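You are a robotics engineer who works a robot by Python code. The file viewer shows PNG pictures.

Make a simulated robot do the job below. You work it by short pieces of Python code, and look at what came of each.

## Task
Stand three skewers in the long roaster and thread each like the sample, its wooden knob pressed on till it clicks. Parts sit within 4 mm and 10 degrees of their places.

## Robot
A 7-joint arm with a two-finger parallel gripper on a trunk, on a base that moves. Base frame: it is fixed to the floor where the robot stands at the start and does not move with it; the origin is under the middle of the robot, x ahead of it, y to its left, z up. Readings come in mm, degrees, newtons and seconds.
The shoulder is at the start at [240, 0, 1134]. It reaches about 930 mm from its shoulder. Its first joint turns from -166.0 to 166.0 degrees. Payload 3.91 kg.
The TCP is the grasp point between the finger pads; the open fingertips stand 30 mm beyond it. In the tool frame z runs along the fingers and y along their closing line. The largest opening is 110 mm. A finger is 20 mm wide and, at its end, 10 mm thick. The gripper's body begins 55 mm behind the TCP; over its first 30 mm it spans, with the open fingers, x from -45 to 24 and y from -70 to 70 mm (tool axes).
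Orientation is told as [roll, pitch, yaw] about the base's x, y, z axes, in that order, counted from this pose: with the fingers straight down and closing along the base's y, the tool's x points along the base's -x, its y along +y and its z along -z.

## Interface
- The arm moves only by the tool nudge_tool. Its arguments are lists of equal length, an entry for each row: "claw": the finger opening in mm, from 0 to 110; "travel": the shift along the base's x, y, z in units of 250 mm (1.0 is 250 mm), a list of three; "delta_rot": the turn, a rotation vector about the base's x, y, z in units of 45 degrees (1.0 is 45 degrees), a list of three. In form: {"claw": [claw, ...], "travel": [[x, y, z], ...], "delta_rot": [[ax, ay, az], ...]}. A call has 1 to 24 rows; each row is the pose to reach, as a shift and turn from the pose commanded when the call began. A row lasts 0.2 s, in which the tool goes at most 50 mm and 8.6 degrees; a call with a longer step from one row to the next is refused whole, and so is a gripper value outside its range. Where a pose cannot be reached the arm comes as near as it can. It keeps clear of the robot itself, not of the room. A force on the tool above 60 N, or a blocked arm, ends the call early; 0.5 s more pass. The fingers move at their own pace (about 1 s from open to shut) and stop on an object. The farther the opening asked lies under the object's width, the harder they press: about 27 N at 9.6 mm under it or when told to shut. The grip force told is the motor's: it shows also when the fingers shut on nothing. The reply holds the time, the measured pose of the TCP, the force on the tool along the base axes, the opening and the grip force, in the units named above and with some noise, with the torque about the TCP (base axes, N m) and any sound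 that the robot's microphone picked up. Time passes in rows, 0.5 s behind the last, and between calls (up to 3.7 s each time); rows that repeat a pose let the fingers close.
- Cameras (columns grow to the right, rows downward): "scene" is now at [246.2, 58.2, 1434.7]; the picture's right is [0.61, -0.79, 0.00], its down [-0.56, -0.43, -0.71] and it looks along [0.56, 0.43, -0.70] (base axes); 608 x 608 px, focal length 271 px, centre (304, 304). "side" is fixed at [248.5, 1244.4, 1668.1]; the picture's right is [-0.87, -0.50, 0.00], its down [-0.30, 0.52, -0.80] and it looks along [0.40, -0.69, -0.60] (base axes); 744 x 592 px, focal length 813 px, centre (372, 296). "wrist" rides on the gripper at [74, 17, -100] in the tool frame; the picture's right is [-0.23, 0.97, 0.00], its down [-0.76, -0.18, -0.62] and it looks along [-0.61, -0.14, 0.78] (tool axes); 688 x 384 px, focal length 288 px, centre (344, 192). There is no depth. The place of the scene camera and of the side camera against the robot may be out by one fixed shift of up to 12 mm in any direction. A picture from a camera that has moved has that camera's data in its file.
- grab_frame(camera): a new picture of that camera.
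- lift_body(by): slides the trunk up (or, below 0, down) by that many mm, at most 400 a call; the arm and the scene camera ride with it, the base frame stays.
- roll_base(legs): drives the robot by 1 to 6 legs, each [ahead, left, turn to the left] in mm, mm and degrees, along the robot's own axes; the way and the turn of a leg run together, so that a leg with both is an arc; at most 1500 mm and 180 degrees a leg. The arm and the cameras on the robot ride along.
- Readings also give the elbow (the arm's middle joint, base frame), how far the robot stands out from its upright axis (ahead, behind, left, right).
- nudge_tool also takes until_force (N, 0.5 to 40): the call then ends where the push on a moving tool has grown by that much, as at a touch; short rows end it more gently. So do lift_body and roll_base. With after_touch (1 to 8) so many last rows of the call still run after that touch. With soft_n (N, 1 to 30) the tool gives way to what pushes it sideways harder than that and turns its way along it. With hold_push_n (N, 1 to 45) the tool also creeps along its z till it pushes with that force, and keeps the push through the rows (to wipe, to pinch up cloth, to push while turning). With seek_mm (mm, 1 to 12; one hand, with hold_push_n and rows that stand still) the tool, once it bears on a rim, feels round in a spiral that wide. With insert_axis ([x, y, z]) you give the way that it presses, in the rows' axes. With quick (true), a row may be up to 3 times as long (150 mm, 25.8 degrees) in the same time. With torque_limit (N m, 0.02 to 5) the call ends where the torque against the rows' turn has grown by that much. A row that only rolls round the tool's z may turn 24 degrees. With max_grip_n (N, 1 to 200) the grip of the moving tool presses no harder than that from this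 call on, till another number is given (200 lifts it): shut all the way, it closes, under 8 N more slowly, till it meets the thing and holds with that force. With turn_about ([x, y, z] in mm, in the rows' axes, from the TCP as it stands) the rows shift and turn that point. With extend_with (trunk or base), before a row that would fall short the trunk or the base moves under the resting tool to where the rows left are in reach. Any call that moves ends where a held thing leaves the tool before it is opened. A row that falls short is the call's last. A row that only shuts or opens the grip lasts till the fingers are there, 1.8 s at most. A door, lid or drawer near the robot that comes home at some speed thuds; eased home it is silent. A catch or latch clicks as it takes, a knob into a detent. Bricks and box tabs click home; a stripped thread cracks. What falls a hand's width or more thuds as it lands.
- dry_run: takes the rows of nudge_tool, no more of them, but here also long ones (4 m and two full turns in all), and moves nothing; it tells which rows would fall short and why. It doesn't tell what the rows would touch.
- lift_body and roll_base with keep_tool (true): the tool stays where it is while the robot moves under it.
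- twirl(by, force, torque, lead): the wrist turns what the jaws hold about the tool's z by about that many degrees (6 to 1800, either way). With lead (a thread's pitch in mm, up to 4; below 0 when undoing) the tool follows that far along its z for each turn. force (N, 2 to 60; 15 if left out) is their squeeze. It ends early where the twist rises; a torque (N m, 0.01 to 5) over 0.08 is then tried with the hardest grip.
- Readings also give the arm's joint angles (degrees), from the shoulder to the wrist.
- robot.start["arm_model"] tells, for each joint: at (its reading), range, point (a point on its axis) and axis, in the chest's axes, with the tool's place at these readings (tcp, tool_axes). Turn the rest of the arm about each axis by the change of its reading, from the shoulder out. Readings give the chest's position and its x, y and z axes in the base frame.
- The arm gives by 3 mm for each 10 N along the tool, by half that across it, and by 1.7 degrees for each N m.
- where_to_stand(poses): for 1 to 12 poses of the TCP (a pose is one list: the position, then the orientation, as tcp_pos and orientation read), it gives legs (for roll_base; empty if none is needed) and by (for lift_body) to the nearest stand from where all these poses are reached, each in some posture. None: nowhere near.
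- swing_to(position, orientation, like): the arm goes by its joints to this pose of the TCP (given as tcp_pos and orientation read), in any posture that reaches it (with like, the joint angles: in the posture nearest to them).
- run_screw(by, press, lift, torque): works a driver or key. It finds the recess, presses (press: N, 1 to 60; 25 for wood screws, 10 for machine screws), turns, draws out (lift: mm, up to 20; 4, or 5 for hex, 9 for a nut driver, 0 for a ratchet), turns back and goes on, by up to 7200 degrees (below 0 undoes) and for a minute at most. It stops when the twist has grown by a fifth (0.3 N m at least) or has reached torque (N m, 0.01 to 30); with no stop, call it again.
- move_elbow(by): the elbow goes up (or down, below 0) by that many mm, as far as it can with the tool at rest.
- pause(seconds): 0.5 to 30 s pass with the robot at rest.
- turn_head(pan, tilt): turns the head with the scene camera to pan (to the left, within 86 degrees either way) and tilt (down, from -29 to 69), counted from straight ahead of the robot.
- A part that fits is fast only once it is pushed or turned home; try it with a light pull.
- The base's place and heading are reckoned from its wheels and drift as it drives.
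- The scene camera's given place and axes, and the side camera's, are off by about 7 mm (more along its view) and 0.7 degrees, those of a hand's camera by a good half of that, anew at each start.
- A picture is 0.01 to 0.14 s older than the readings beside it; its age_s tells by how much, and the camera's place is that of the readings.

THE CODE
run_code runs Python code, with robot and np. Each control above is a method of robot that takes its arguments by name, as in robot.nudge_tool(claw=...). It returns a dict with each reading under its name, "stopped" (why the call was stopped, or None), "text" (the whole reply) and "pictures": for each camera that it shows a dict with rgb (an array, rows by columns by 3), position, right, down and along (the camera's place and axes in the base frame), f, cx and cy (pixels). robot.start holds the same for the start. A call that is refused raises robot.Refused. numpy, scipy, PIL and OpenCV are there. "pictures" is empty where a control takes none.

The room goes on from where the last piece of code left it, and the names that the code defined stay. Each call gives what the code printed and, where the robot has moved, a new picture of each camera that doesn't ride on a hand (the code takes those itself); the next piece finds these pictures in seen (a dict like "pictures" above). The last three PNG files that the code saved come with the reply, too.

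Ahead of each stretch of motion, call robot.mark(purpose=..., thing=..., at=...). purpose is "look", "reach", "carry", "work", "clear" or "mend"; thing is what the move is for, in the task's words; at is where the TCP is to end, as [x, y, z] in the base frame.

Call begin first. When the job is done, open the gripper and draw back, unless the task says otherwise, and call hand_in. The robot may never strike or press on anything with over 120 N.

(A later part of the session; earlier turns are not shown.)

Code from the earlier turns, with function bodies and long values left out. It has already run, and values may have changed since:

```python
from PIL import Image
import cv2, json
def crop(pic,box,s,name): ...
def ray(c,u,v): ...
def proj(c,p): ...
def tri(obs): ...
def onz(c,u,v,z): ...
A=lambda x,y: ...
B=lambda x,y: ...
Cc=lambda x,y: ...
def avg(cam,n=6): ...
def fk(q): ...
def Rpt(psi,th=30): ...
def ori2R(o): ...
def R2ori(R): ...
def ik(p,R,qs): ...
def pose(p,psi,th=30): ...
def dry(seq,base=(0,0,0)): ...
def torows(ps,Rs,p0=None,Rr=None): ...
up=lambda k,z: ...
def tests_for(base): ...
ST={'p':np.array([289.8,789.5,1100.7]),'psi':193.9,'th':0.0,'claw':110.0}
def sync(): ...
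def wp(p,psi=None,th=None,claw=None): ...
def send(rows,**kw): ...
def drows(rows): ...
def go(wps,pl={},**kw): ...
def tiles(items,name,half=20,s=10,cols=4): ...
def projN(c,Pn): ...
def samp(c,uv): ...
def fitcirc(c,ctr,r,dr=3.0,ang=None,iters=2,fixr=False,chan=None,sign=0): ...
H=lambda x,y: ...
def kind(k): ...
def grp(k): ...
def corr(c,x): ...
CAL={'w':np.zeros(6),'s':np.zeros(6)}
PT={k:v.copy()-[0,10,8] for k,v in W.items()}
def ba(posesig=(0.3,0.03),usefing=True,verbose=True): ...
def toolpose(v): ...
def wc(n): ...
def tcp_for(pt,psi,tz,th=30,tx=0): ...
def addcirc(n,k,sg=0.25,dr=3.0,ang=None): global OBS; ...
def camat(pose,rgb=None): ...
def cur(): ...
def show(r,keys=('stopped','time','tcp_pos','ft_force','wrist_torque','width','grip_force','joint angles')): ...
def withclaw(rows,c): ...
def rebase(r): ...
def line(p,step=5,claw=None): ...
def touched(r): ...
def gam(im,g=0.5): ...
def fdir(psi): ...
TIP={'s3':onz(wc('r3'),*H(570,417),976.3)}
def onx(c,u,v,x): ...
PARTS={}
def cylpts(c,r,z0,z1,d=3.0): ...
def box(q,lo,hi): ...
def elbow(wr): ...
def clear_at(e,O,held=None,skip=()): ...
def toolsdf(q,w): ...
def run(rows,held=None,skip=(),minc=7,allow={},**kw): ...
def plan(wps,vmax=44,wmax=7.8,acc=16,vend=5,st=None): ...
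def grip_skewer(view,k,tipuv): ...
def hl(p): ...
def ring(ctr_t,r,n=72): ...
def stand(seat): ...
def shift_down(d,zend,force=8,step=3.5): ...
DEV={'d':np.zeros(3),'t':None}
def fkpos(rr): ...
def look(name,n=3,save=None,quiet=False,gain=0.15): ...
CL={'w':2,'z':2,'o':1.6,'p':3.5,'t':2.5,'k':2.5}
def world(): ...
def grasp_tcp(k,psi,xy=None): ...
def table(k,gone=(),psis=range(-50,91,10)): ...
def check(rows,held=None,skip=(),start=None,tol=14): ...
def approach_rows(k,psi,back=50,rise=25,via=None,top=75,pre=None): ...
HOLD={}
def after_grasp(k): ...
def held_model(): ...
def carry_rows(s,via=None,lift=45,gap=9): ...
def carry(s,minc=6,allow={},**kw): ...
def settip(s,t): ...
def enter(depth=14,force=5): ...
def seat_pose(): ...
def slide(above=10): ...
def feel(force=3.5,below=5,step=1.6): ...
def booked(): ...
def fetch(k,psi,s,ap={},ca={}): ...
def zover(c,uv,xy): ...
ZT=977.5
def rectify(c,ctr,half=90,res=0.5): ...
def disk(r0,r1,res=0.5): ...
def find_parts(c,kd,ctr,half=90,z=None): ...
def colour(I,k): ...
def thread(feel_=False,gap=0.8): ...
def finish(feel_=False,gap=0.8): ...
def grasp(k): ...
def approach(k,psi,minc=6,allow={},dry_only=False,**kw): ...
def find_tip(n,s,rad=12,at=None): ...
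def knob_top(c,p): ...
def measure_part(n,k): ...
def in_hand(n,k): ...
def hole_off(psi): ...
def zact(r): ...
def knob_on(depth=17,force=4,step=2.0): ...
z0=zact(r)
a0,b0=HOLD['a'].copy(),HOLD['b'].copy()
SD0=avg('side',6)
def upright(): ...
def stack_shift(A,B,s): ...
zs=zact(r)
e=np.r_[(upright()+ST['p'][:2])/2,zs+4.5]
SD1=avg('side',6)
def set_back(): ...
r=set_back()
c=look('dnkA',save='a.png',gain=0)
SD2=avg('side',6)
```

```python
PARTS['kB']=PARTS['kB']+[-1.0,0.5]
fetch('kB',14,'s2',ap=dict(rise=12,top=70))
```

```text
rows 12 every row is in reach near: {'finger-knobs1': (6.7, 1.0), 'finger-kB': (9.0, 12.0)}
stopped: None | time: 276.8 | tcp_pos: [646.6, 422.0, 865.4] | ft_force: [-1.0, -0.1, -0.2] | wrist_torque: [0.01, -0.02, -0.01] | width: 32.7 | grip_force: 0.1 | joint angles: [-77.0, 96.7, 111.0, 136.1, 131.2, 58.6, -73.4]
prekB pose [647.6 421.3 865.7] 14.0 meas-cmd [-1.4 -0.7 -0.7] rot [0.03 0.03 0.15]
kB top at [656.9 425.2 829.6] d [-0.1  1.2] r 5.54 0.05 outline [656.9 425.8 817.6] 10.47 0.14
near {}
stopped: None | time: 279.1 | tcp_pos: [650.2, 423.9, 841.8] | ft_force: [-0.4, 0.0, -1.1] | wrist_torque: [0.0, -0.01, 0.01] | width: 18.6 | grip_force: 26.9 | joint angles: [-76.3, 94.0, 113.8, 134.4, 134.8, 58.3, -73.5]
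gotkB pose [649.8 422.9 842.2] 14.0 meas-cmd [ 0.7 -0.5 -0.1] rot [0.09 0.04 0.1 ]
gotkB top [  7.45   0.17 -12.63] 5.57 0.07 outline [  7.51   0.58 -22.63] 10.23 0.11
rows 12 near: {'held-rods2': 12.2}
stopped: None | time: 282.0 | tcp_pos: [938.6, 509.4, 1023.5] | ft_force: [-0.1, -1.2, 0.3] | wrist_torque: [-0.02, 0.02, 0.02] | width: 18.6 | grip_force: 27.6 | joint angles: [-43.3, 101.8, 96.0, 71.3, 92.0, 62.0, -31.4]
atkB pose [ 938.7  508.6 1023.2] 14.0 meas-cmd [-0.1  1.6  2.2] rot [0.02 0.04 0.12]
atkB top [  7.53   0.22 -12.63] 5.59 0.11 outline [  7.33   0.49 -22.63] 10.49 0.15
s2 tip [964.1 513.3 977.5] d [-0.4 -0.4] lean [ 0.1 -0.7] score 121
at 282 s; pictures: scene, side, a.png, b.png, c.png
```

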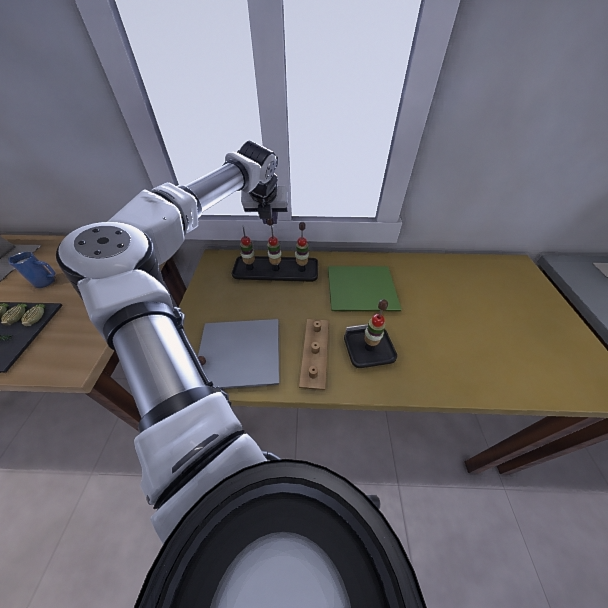

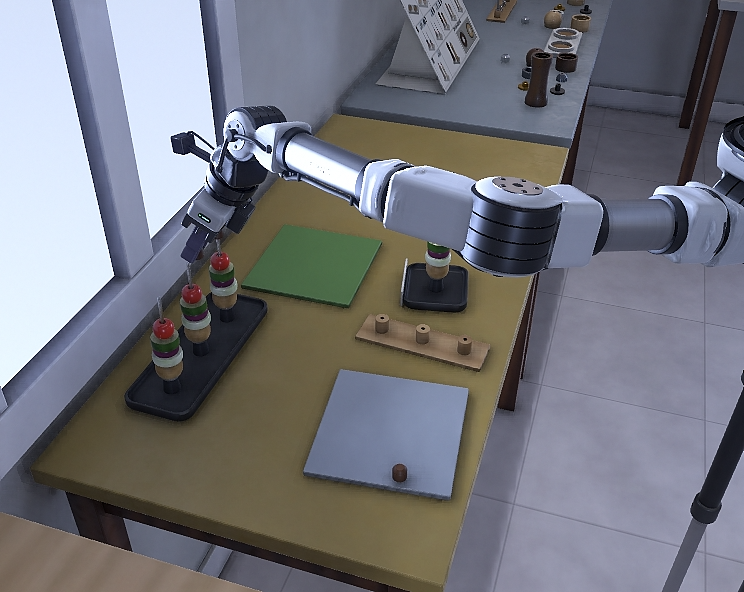

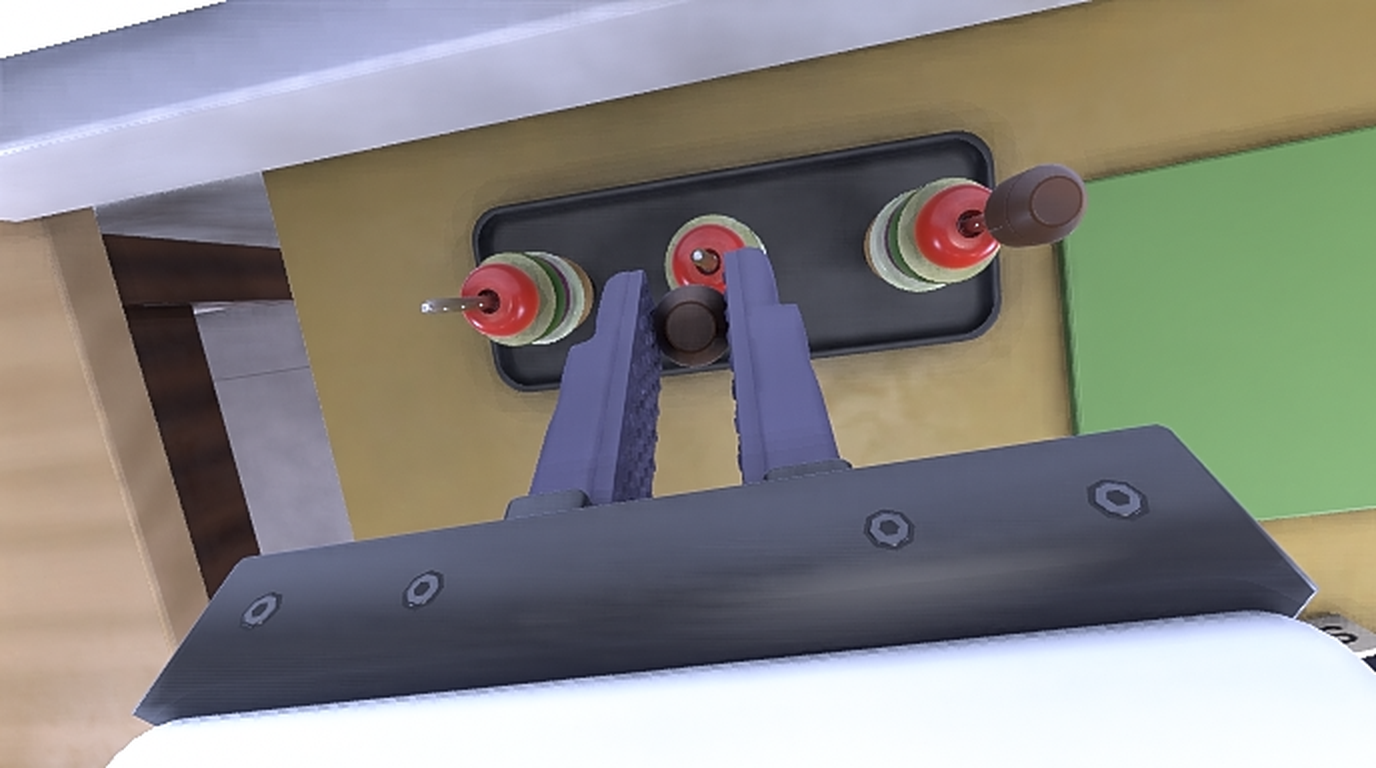

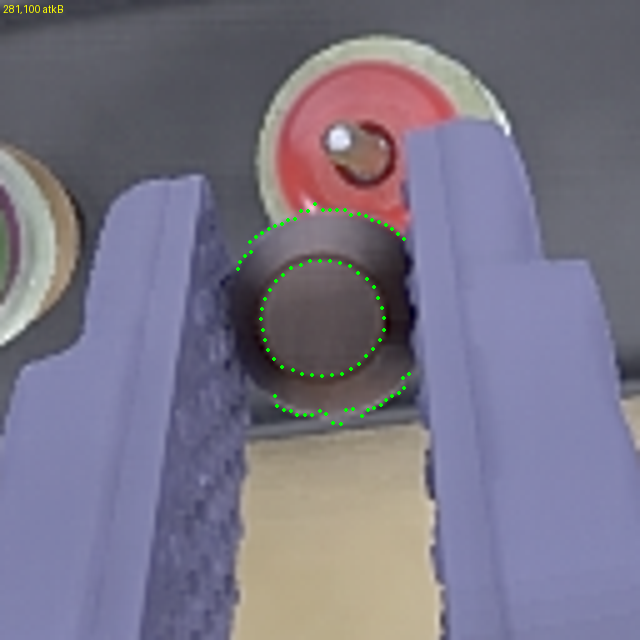

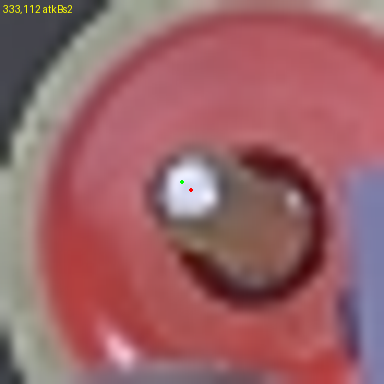

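```python
robot.mark(purpose='work',thing='wooden knob',at=(np.r_[HOLD['tip'][:2],ZT-HOLD['bot']-14]-hole_off(ST['psi'])).round().tolist())
r=knob_on(depth=21,force=7);SD0=avg('side',6)
```

```text
stopped: stopped in row 17: the force on the tool changed by as much as was asked; the commanded pose now lies on the row's line, as far along as the tool got | time: 286.0 | tcp_pos: [958.1, 511.9, 998.9] | ft_force: [-1.1, -0.3, 3.3] | wrist_torque: [0.08, 0.06, 0.0] | width: 18.6 | grip_force: 27.0 | joint angles: [-40.0, 99.2, 97.4, 66.0, 93.0, 60.4, -29.5]
  >> ['heard: snap', "stopped in row 17: the force on the tool changed by as much as was asked; the commanded pose now lies on the row's line, as far along as the tool got"]
knob bottom 13.0 below the tip; top at 986.6
inkB pose [957.5 511.  998.7] 14.0 meas-cmd [ 0.6  0.2 -0.7] rot [0.16 0.17 0.19]
inkB top [  7.55   0.18 -12.63] 5.55 0.09 outline [  7.5    0.39 -22.63] 10.33 0.08
moved in hand [ 0.02 -0.03  0.  ]
at 286 s; pictures: scene, side, a.png, c.png, b.png
```

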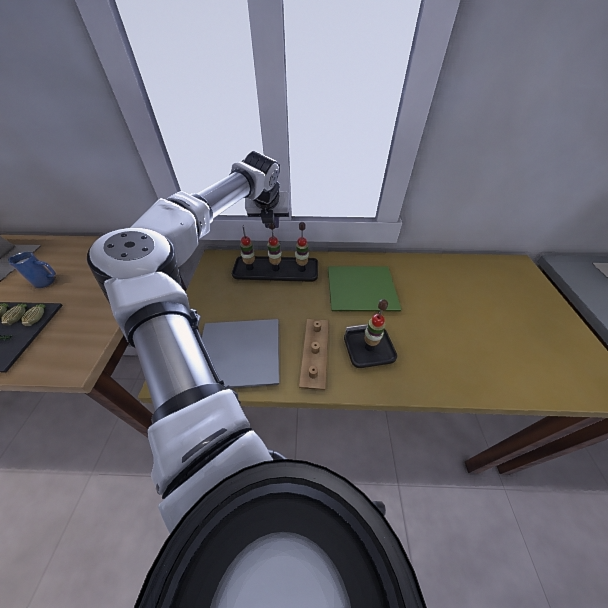

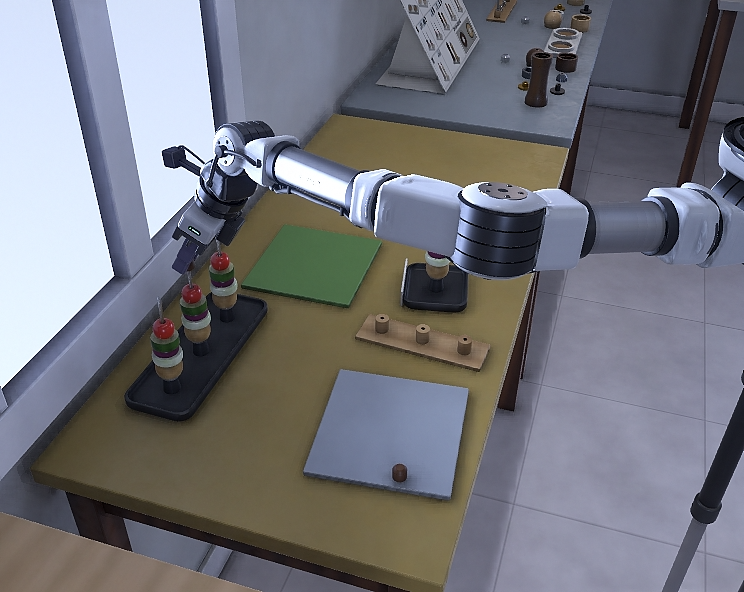

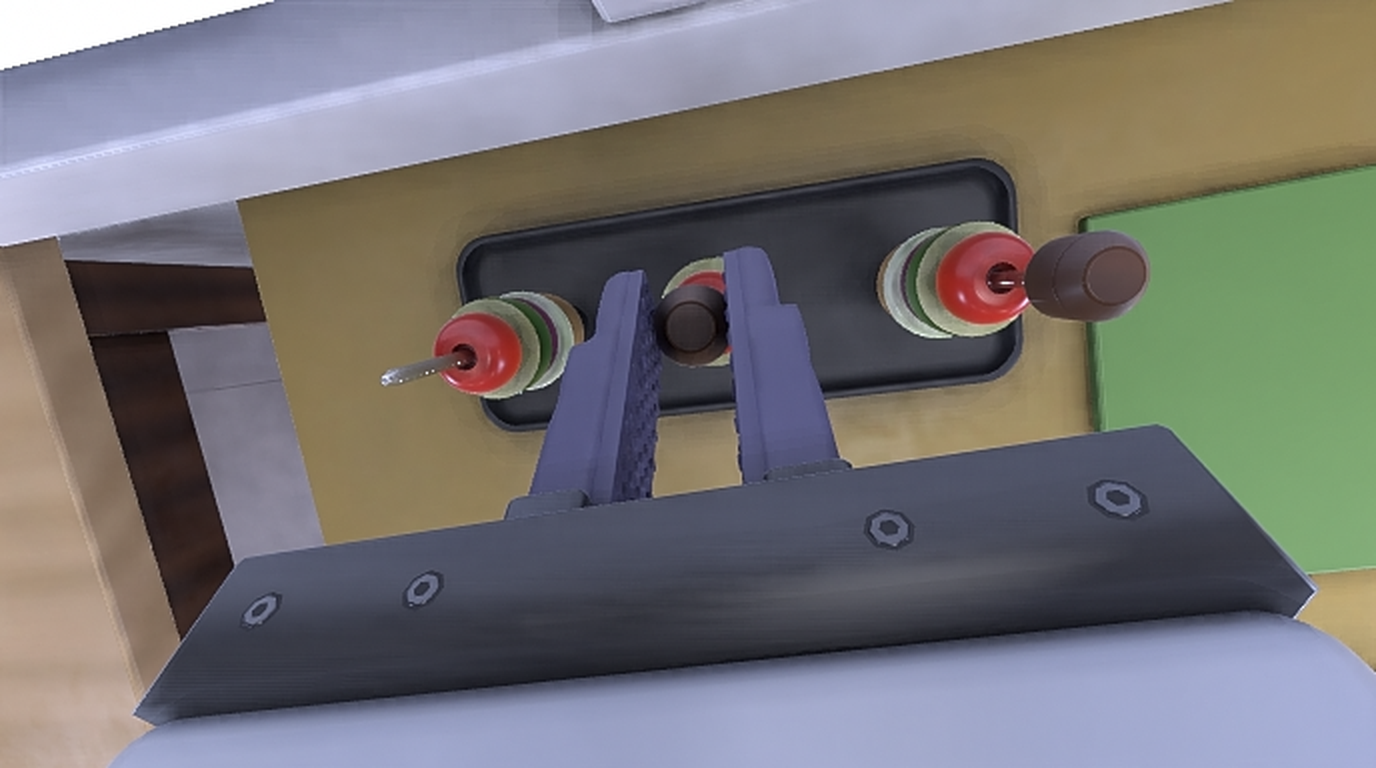

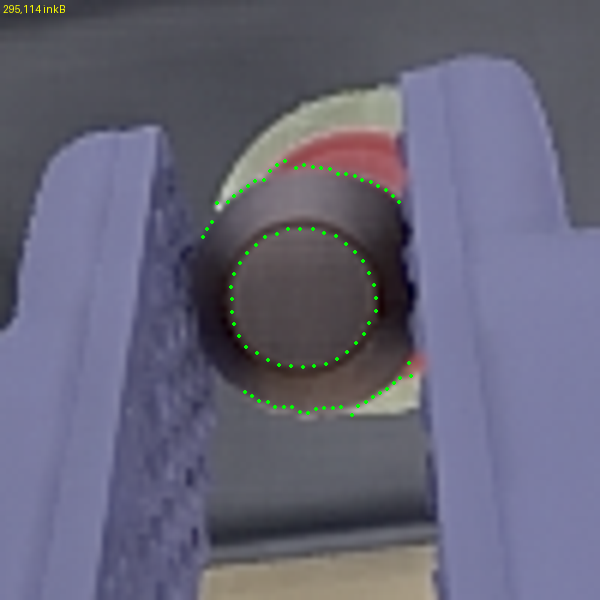

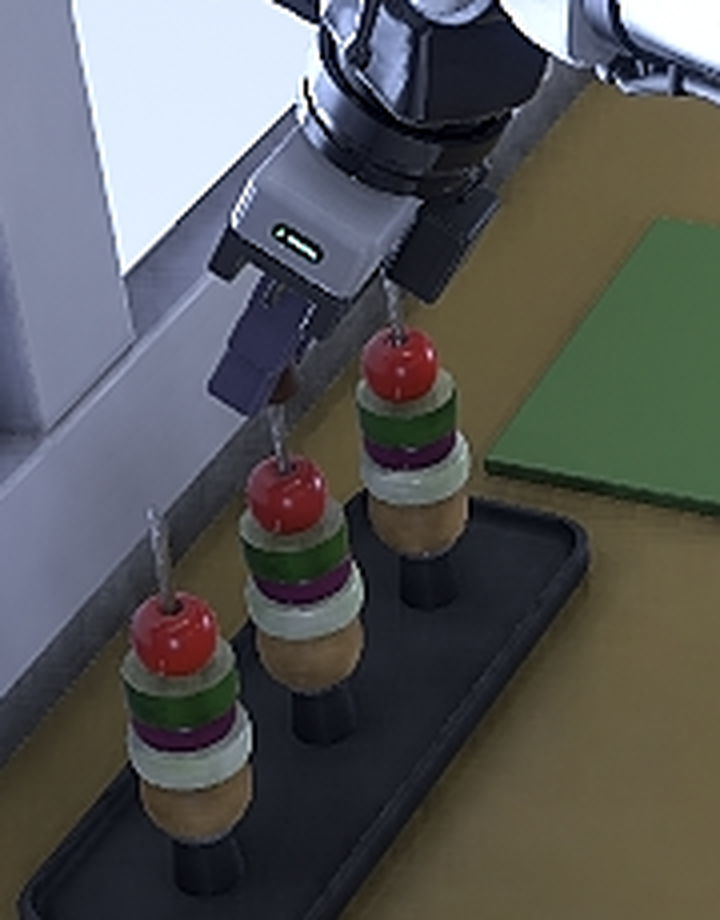

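```python
def pull_check(r,SD0):
    s,k=HOLD['s'],HOLD['k'];zs=zact(r);HOLD['zs']=zs;ST['p'][2]=zs-1.5;sync()
    e=np.r_[(upright()+ST['p'][:2])/2,zs+4.5]
    robot.mark(purpose='work',thing='wooden knob',at=e.round().tolist())
    r=send(line(e,2.5),until_force=7);show(r);rose=zact(r)-zs;print('rose',round(rose,2))
    look('pu'+k,gain=0);SD1=avg('side',6);sh=stack_shift(SD0,SD1,s);print('stack rose',sh)
    u=proj(corr(SD0,CAL['s']),np.r_[PT['R'+s][:2],900]);x,y=int(u[0]),int(u[1]);cut=lambda S:S['rgb'][y-75:y+65,x-35:x+35]
    Image.fromarray(np.hstack([cut(SD0),cut(SD1)])).resize((980,980),Image.BICUBIC).save('b.png')
    assert sh[0]>1.8 and not r['stopped'],'skewer did not follow'
    r=set_back();c=look('dn'+k,save='a.png',gain=0);SD2=avg('side',6);print('stack',stack_shift(SD0,SD2,s))
    settip(s,np.r_[(c['tp']+hole_off(ST['psi']))[:2],ZT]);print('lean',(TIP[s]-PT['R'+s])[:2].round(1));return r
r=pull_check(r,SD0)
```

```text
stopped: None | time: 287.1 | tcp_pos: [957.7, 511.9, 1002.2] | ft_force: [0.6, 0.6, -1.9] | wrist_torque: [0.05, 0.02, -0.01] | width: 18.6 | grip_force: 26.7 | joint angles: [-40.0, 99.5, 97.1, 65.9, 92.6, 60.7, -29.2]
rose 3.86
pukB pose [ 957.5  511.2 1003.1] 14.0 meas-cmd [ 0.6 -0.2 -0.8] rot [0.08 0.15 0.19]
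stack rose (np.float64(3.6), np.float64(-0.375))
stopped: None | time: 288.4 | tcp_pos: [957.2, 512.4, 997.3] | ft_force: [-0.1, 0.3, 1.4] | wrist_torque: [-0.04, -0.03, -0.01] | width: 18.6 | grip_force: 27.0 | joint angles: [-40.2, 99.2, 97.4, 66.3, 93.0, 60.3, -29.5]
above seat -0.96
dnkB pose [956.5 511.4 998.2] 14.0 meas-cmd [-0.3 -0.9  0.5] rot [ 0.15 -0.02  0.23]
stack (np.float64(-0.2), np.float64(0.125))
lean [-0.5 -0.7]
at 288 s; pictures: scene, side, b.png, a.png
```

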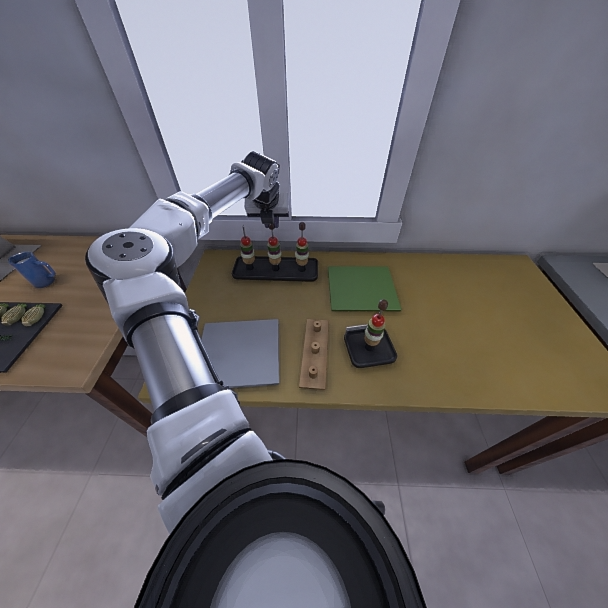

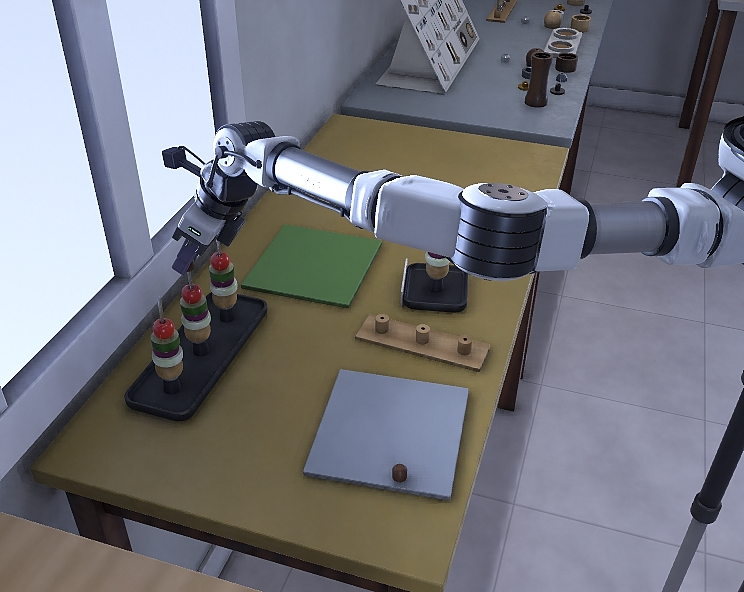

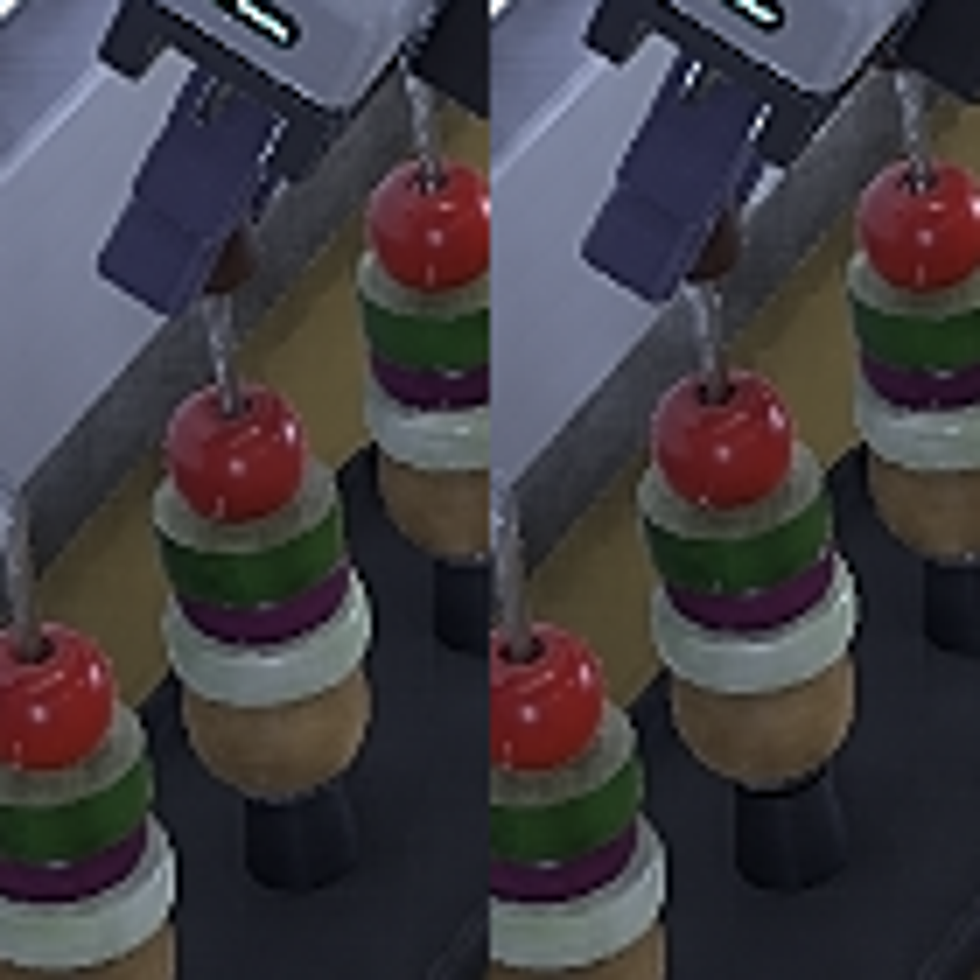

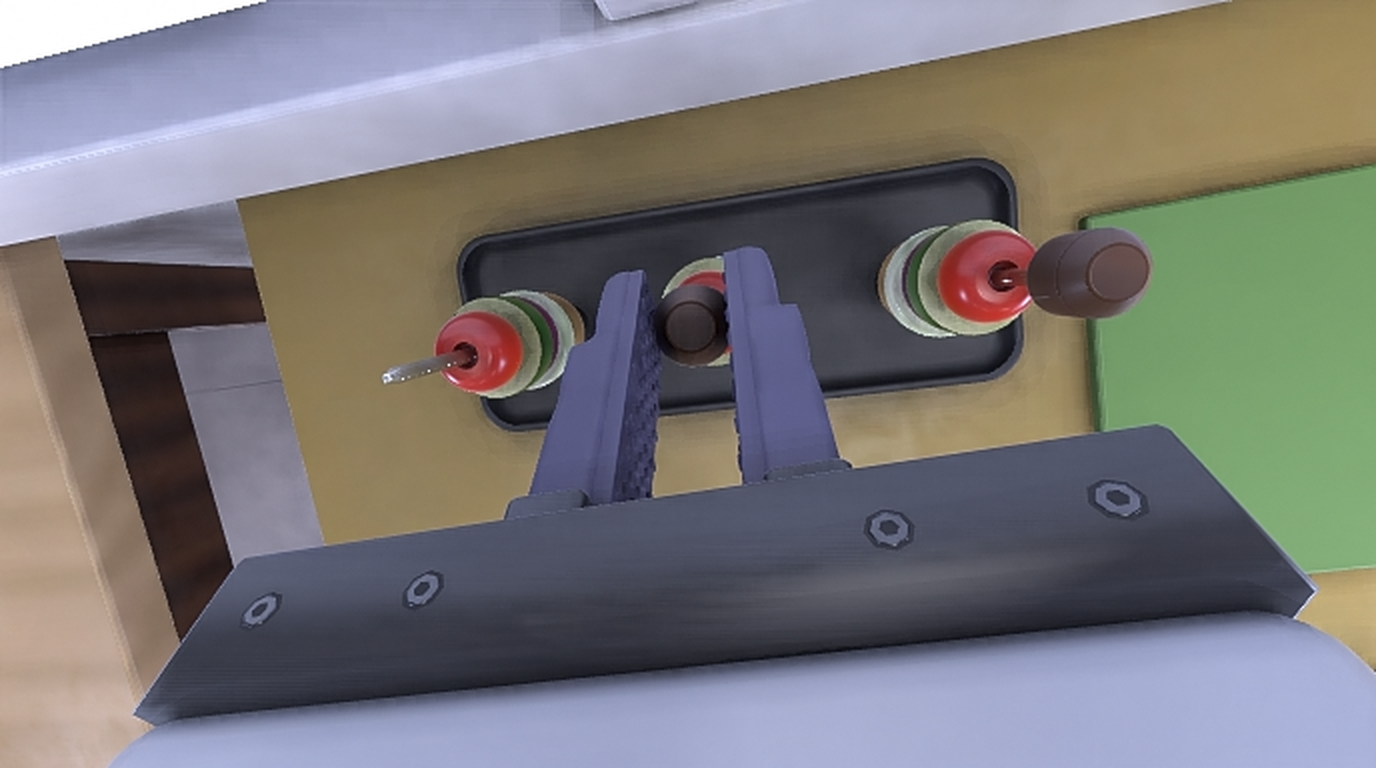

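```python
CL['k']=4.2
t,_=find_tip('dnkB','s3');settip('s3',t)
booked();assert approach('kC',17,dry_only=True,rise=12,top=70)
fetch('kC',17,'s3',ap=dict(rise=12,top=70))
```

```text
s3 tip [944.4 596.  977.5] d [-0.9 -4. ] lean [-2.5 -5.5] score 80
rows 13 every row is in reach near: {'finger-rods2': (13.8, 1.5), 'finger-knobs2': (6.2, 1.5), 'finger-kC': (9.2, 13.0)}
rows 13 every row is in reach near: {'finger-rods2': (13.8, 1.5), 'finger-knobs2': (6.2, 1.5), 'finger-kC': (9.2, 13.0)}
stopped: None | time: 292.3 | tcp_pos: [561.0, 585.0, 867.7] | ft_force: [0.2, -0.2, 0.3] | wrist_torque: [0.02, 0.04, 0.02] | width: 33.6 | grip_force: 0.0 | joint angles: [-103.4, 96.6, 109.3, 129.1, 117.0, 46.0, -39.8]
prekC pose [561.6 584.1 866.6] 17.0 meas-cmd [ 0.   1.3 -0.2] rot [0.06 0.2  0.28]
kC top at [570.1 585.2 829.6] d [ 0.4 -0.3] r 5.49 0.07 outline [570.  585.6 817.6] 10.39 0.12
near {}
stopped: None | time: 294.5 | tcp_pos: [562.3, 583.1, 842.2] | ft_force: [0.0, -0.5, -1.1] | wrist_torque: [-0.03, 0.03, -0.02] | width: 19.1 | grip_force: 26.6 | joint angles: [-102.8, 93.7, 112.0, 128.1, 121.4, 46.0, -40.9]
gotkC pose [562.3 582.6 842.2] 17.0 meas-cmd [ 0.3  0.5 -0.5] rot [0.1  0.21 0.25]
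gotkC top [ 10.04  -0.33 -12.65] 5.07 0.25 outline [  8.39   0.79 -22.65] 10.2 0.08
rows 14 near: {'held-rods3': 12.2}
stopped: None | time: 297.8 | tcp_pos: [919.2, 589.1, 1019.1] | ft_force: [1.1, -0.2, -0.6] | wrist_torque: [0.0, 0.01, -0.02] | width: 19.1 | grip_force: 27.0 | joint angles: [-47.7, 101.0, 96.0, 67.2, 91.0, 61.5, -27.6]
atkC pose [ 919.4  587.4 1021.1] 19.0 meas-cmd [ 1.1  0.2 -0.3] rot [ 0.01 -0.19  0.26]
atkC top [  8.33   0.25 -12.65] 5.58 0.1 outline [  8.35   0.4  -22.65] 10.38 0.09
s3 tip [945.1 596.6 977.5] d [0.6 0.6] lean [-1.9 -4.9] score 124
at 298 s; pictures: scene, side, a.png, b.png, c.png
```

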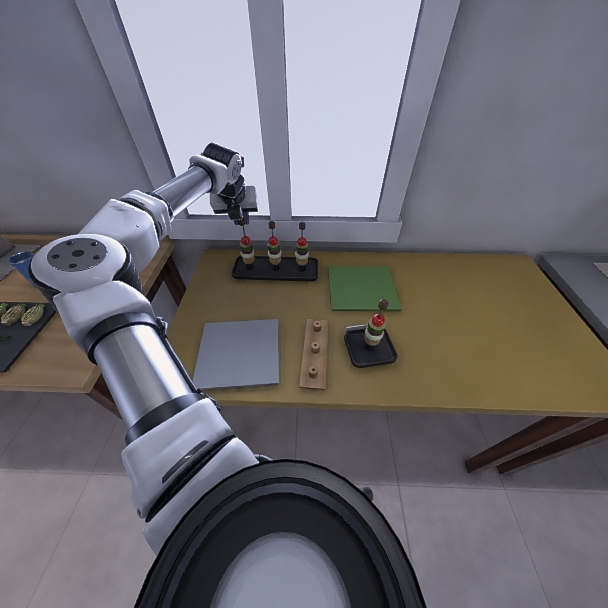

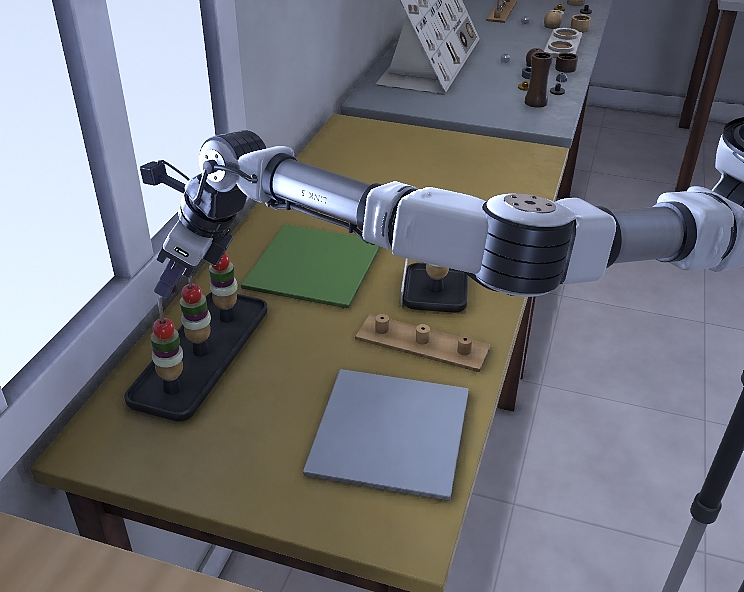

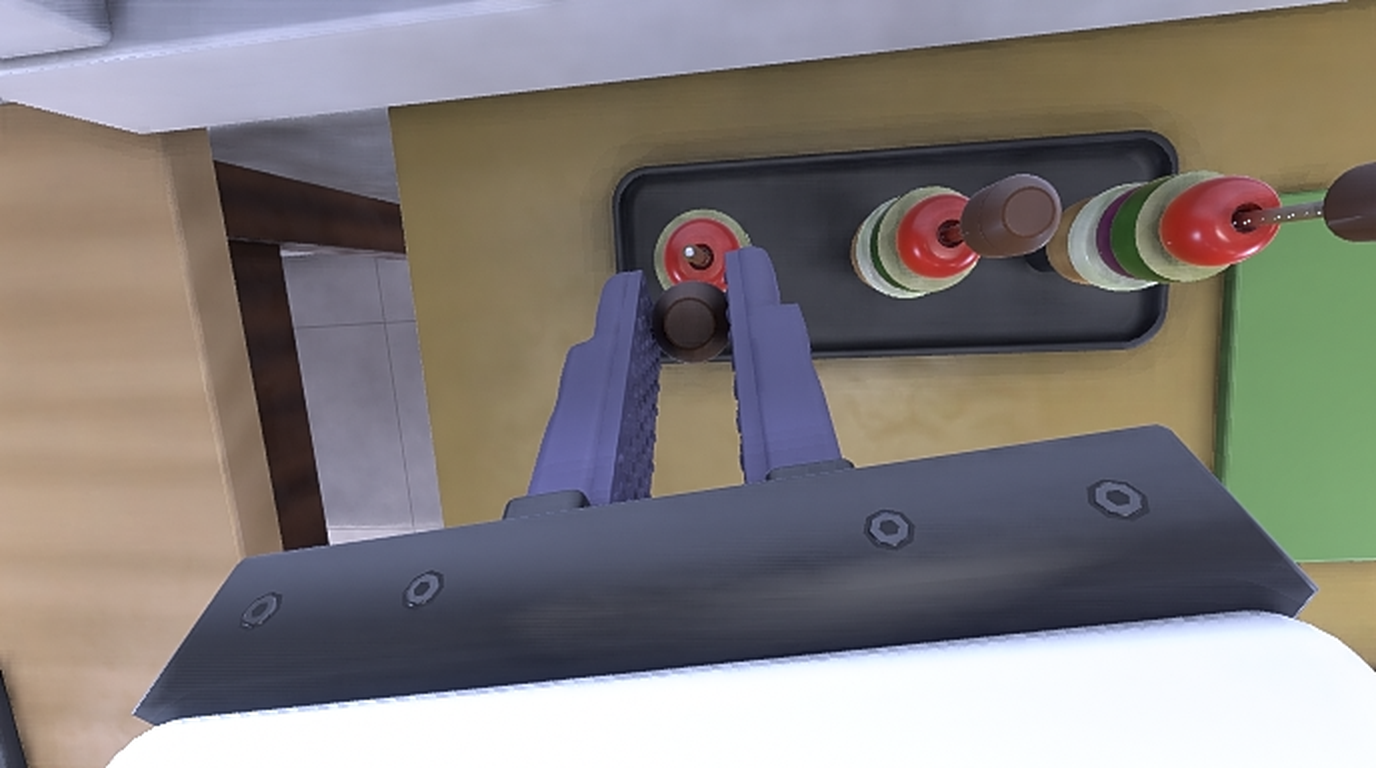

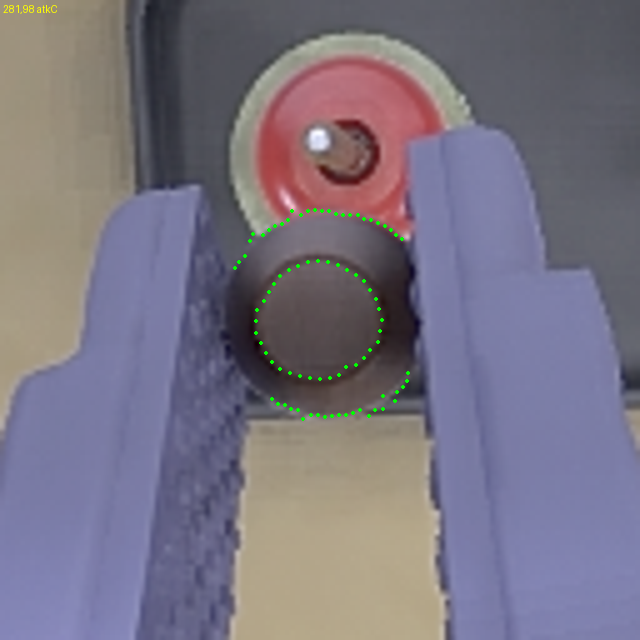

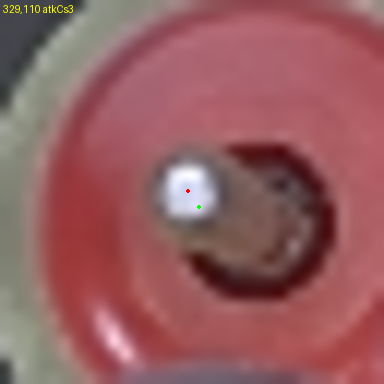

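```python
def knob_on(depth=21,force=7,step=2.0):
    k,s=HOLD['k'],HOLD['s'];psi=ST['psi'];settip(s,HOLD['tip']);a0,b0=HOLD['a'].copy(),HOLD['b'].copy()
    over=np.r_[TIP[s][:2],ZT-HOLD['bot']]-hole_off(psi)-0.5*DEV['d'];HOLD['over']=over
    rows=plan([wp(over-6*fdir(psi)+[0,0,7]),wp(over+[0,0,3.5])],vmax=4.8,wmax=1,acc=8,vend=2.5)
    zs=np.arange(3.5-step,-depth-0.01,-step);dn=np.tile(rows[-1],(len(zs),1));dn[:,2]=over[2]+zs
    dn[:,:2]+=0.6*np.clip((-zs-6)/8,0,1)[:,None]*(PT['R'+s]-TIP[s])[:2]
    allr=np.vstack([rows,dn]);r=send(allr,until_force=force);show(r)
    if r['stopped']: ST['p'][2]=zact(r);sync()
    print('knob bottom %.1f below the tip; top at %.1f'%(ZT-HOLD['bot']-zact(r),zact(r)+HOLD['top']))
    c=look('in'+k,save='a.png',gain=0);it=in_hand('in'+k,k);tiles([it],'c.png',half=50,s=6,cols=1);print('moved in hand',(HOLD['a']-a0).round(2));HOLD.update(a=a0,b=b0)
    crop(avg('side'),(120,200,300,420),4,'b.png');return r
robot.mark(purpose='work',thing='wooden knob',at=(np.r_[HOLD['tip'][:2],ZT-HOLD['bot']-14]-hole_off(ST['psi'])).round().tolist())
r=knob_on();SD0=avg('side',6)
```

```text
stopped: stopped in row 17: the force on the tool changed by as much as was asked; the commanded pose now lies on the row's line, as far along as the tool got | time: 301.9 | tcp_pos: [937.4, 598.9, 998.1] | ft_force: [0.0, 0.5, 3.4] | wrist_torque: [0.13, 0.02, 0.01] | width: 19.1 | grip_force: 27.2 | joint angles: [-43.9, 98.2, 97.0, 60.0, 91.4, 60.1, -24.1]
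  >> ['heard: snap', "stopped in row 17: the force on the tool changed by as much as was asked; the commanded pose now lies on the row's line, as far along as the tool got"]
knob bottom 13.2 below the tip; top at 986.5
inkC pose [938.4 598.  998.9] 19.0 meas-cmd [ 0.5  1.5 -0.3] rot [ 0.13 -0.14  0.32]
inkC top [  8.33   0.26 -12.65] 5.58 0.08 outline [  8.4    0.44 -22.65] 10.37 0.11
moved in hand [0.01 0.02 0.  ]
at 302 s; pictures: scene, side, a.png, c.png, b.png
```

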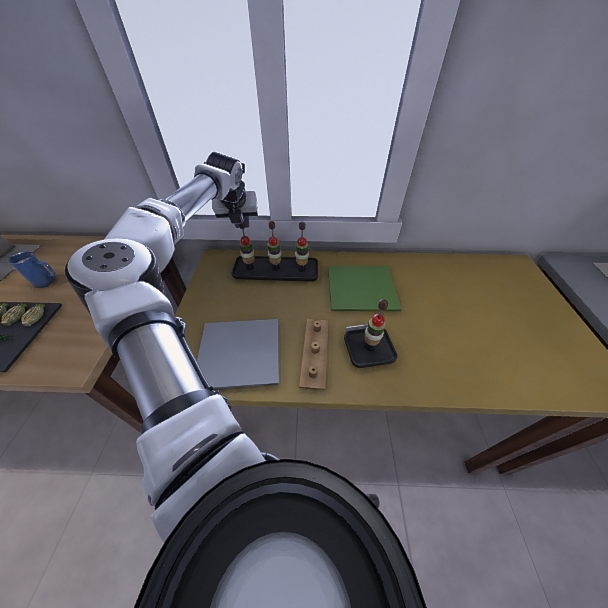

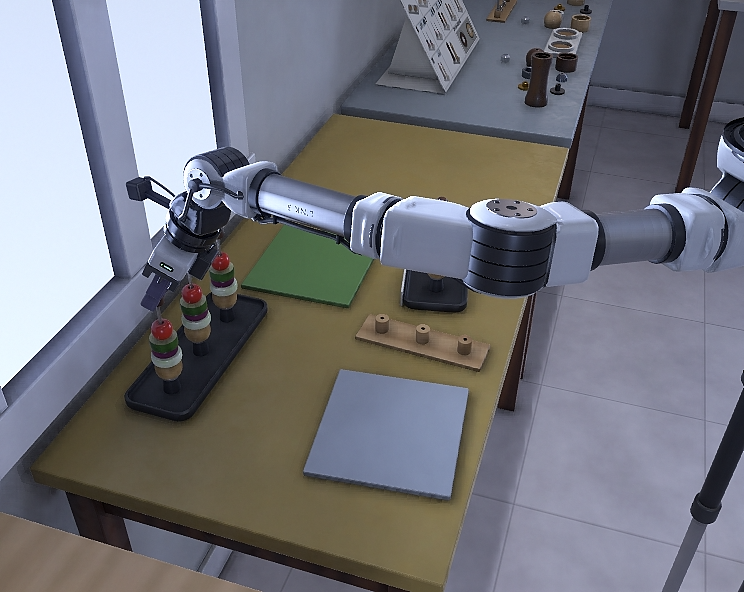

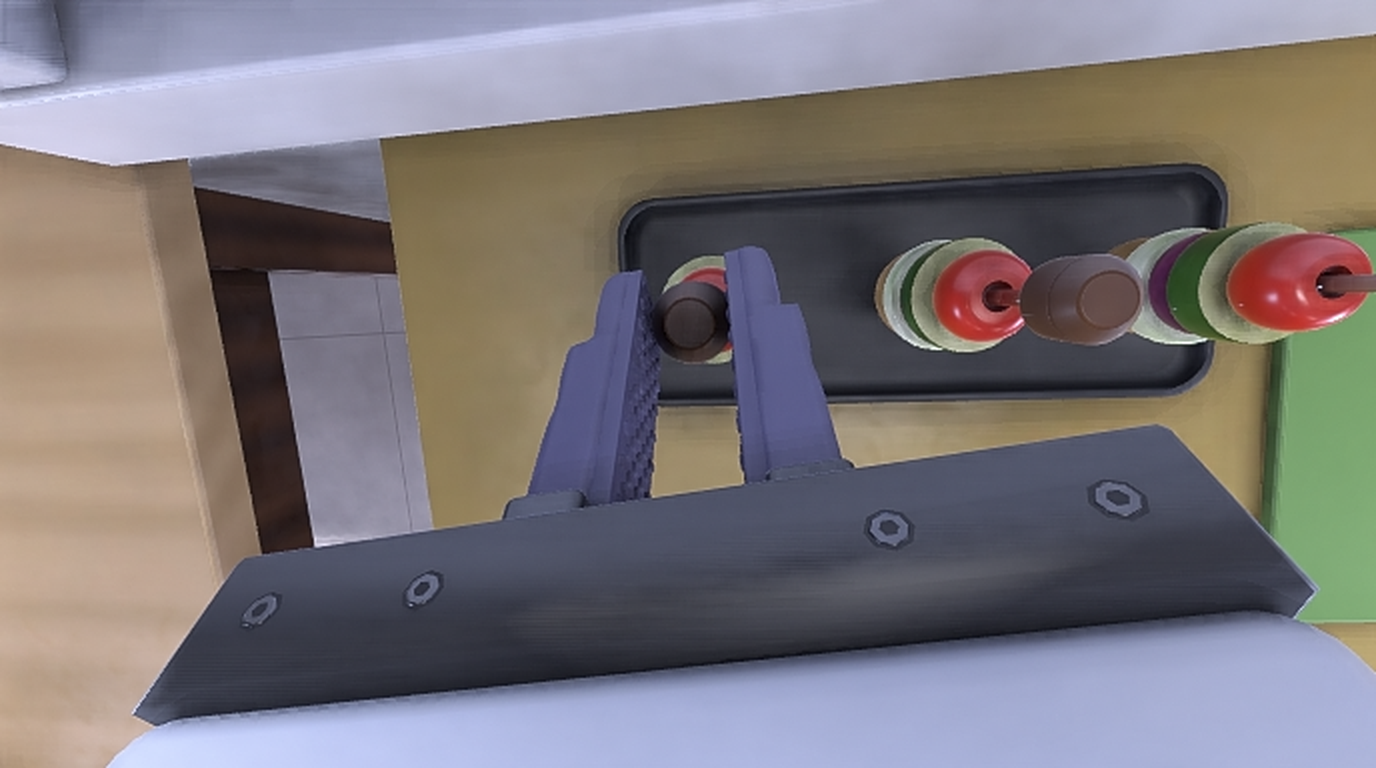

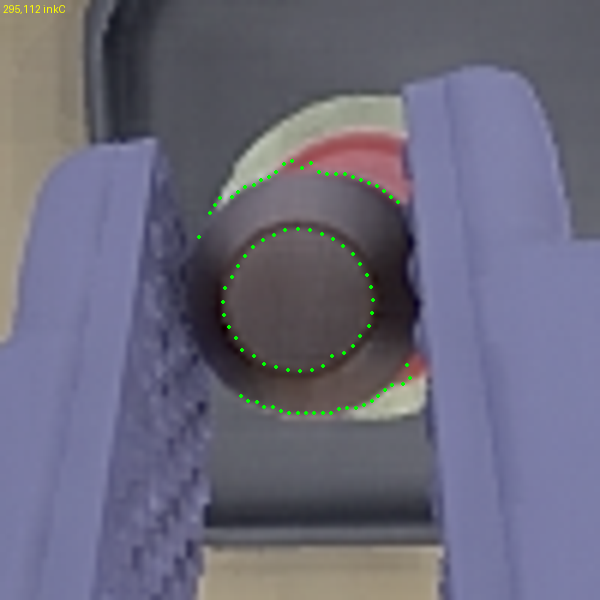

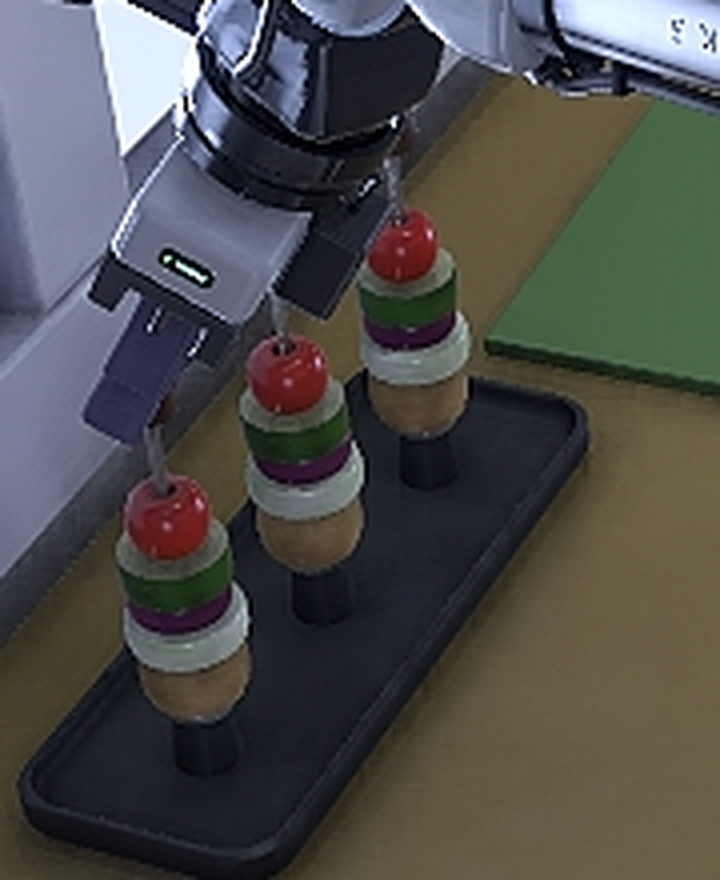

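```python
r=pull_check(r,SD0)
```

```text
stopped: None | time: 302.9 | tcp_pos: [938.3, 598.3, 1002.5] | ft_force: [-0.2, 1.2, -1.0] | wrist_torque: [0.05, 0.05, 0.0] | width: 19.1 | grip_force: 27.2 | joint angles: [-44.0, 98.5, 96.8, 60.0, 91.1, 60.5, -23.9]
rose 3.95
pukC pose [ 938.2  597.7 1003.2] 19.0 meas-cmd [-0.5  0.  -0.6] rot [0.11 0.01 0.34]
stack rose (np.float64(3.8), np.float64(-0.25))
stopped: None | time: 304.1 | tcp_pos: [939.4, 599.3, 998.5] | ft_force: [-0.3, 0.3, 1.7] | wrist_torque: [0.09, 0.09, -0.01] | width: 19.1 | grip_force: 26.7 | joint angles: [-43.7, 98.1, 97.0, 59.5, 91.3, 60.2, -23.7]
above seat -0.05
dnkC pose [939.5 598.6 998.6] 19.0 meas-cmd [ 0.2 -0.   1.1] rot [ 0.25 -0.06  0.34]
stack (np.float64(-0.0), np.float64(-0.625))
lean [ 0.4 -0. ]
at 304 s; pictures: scene, side, b.png, a.png
```

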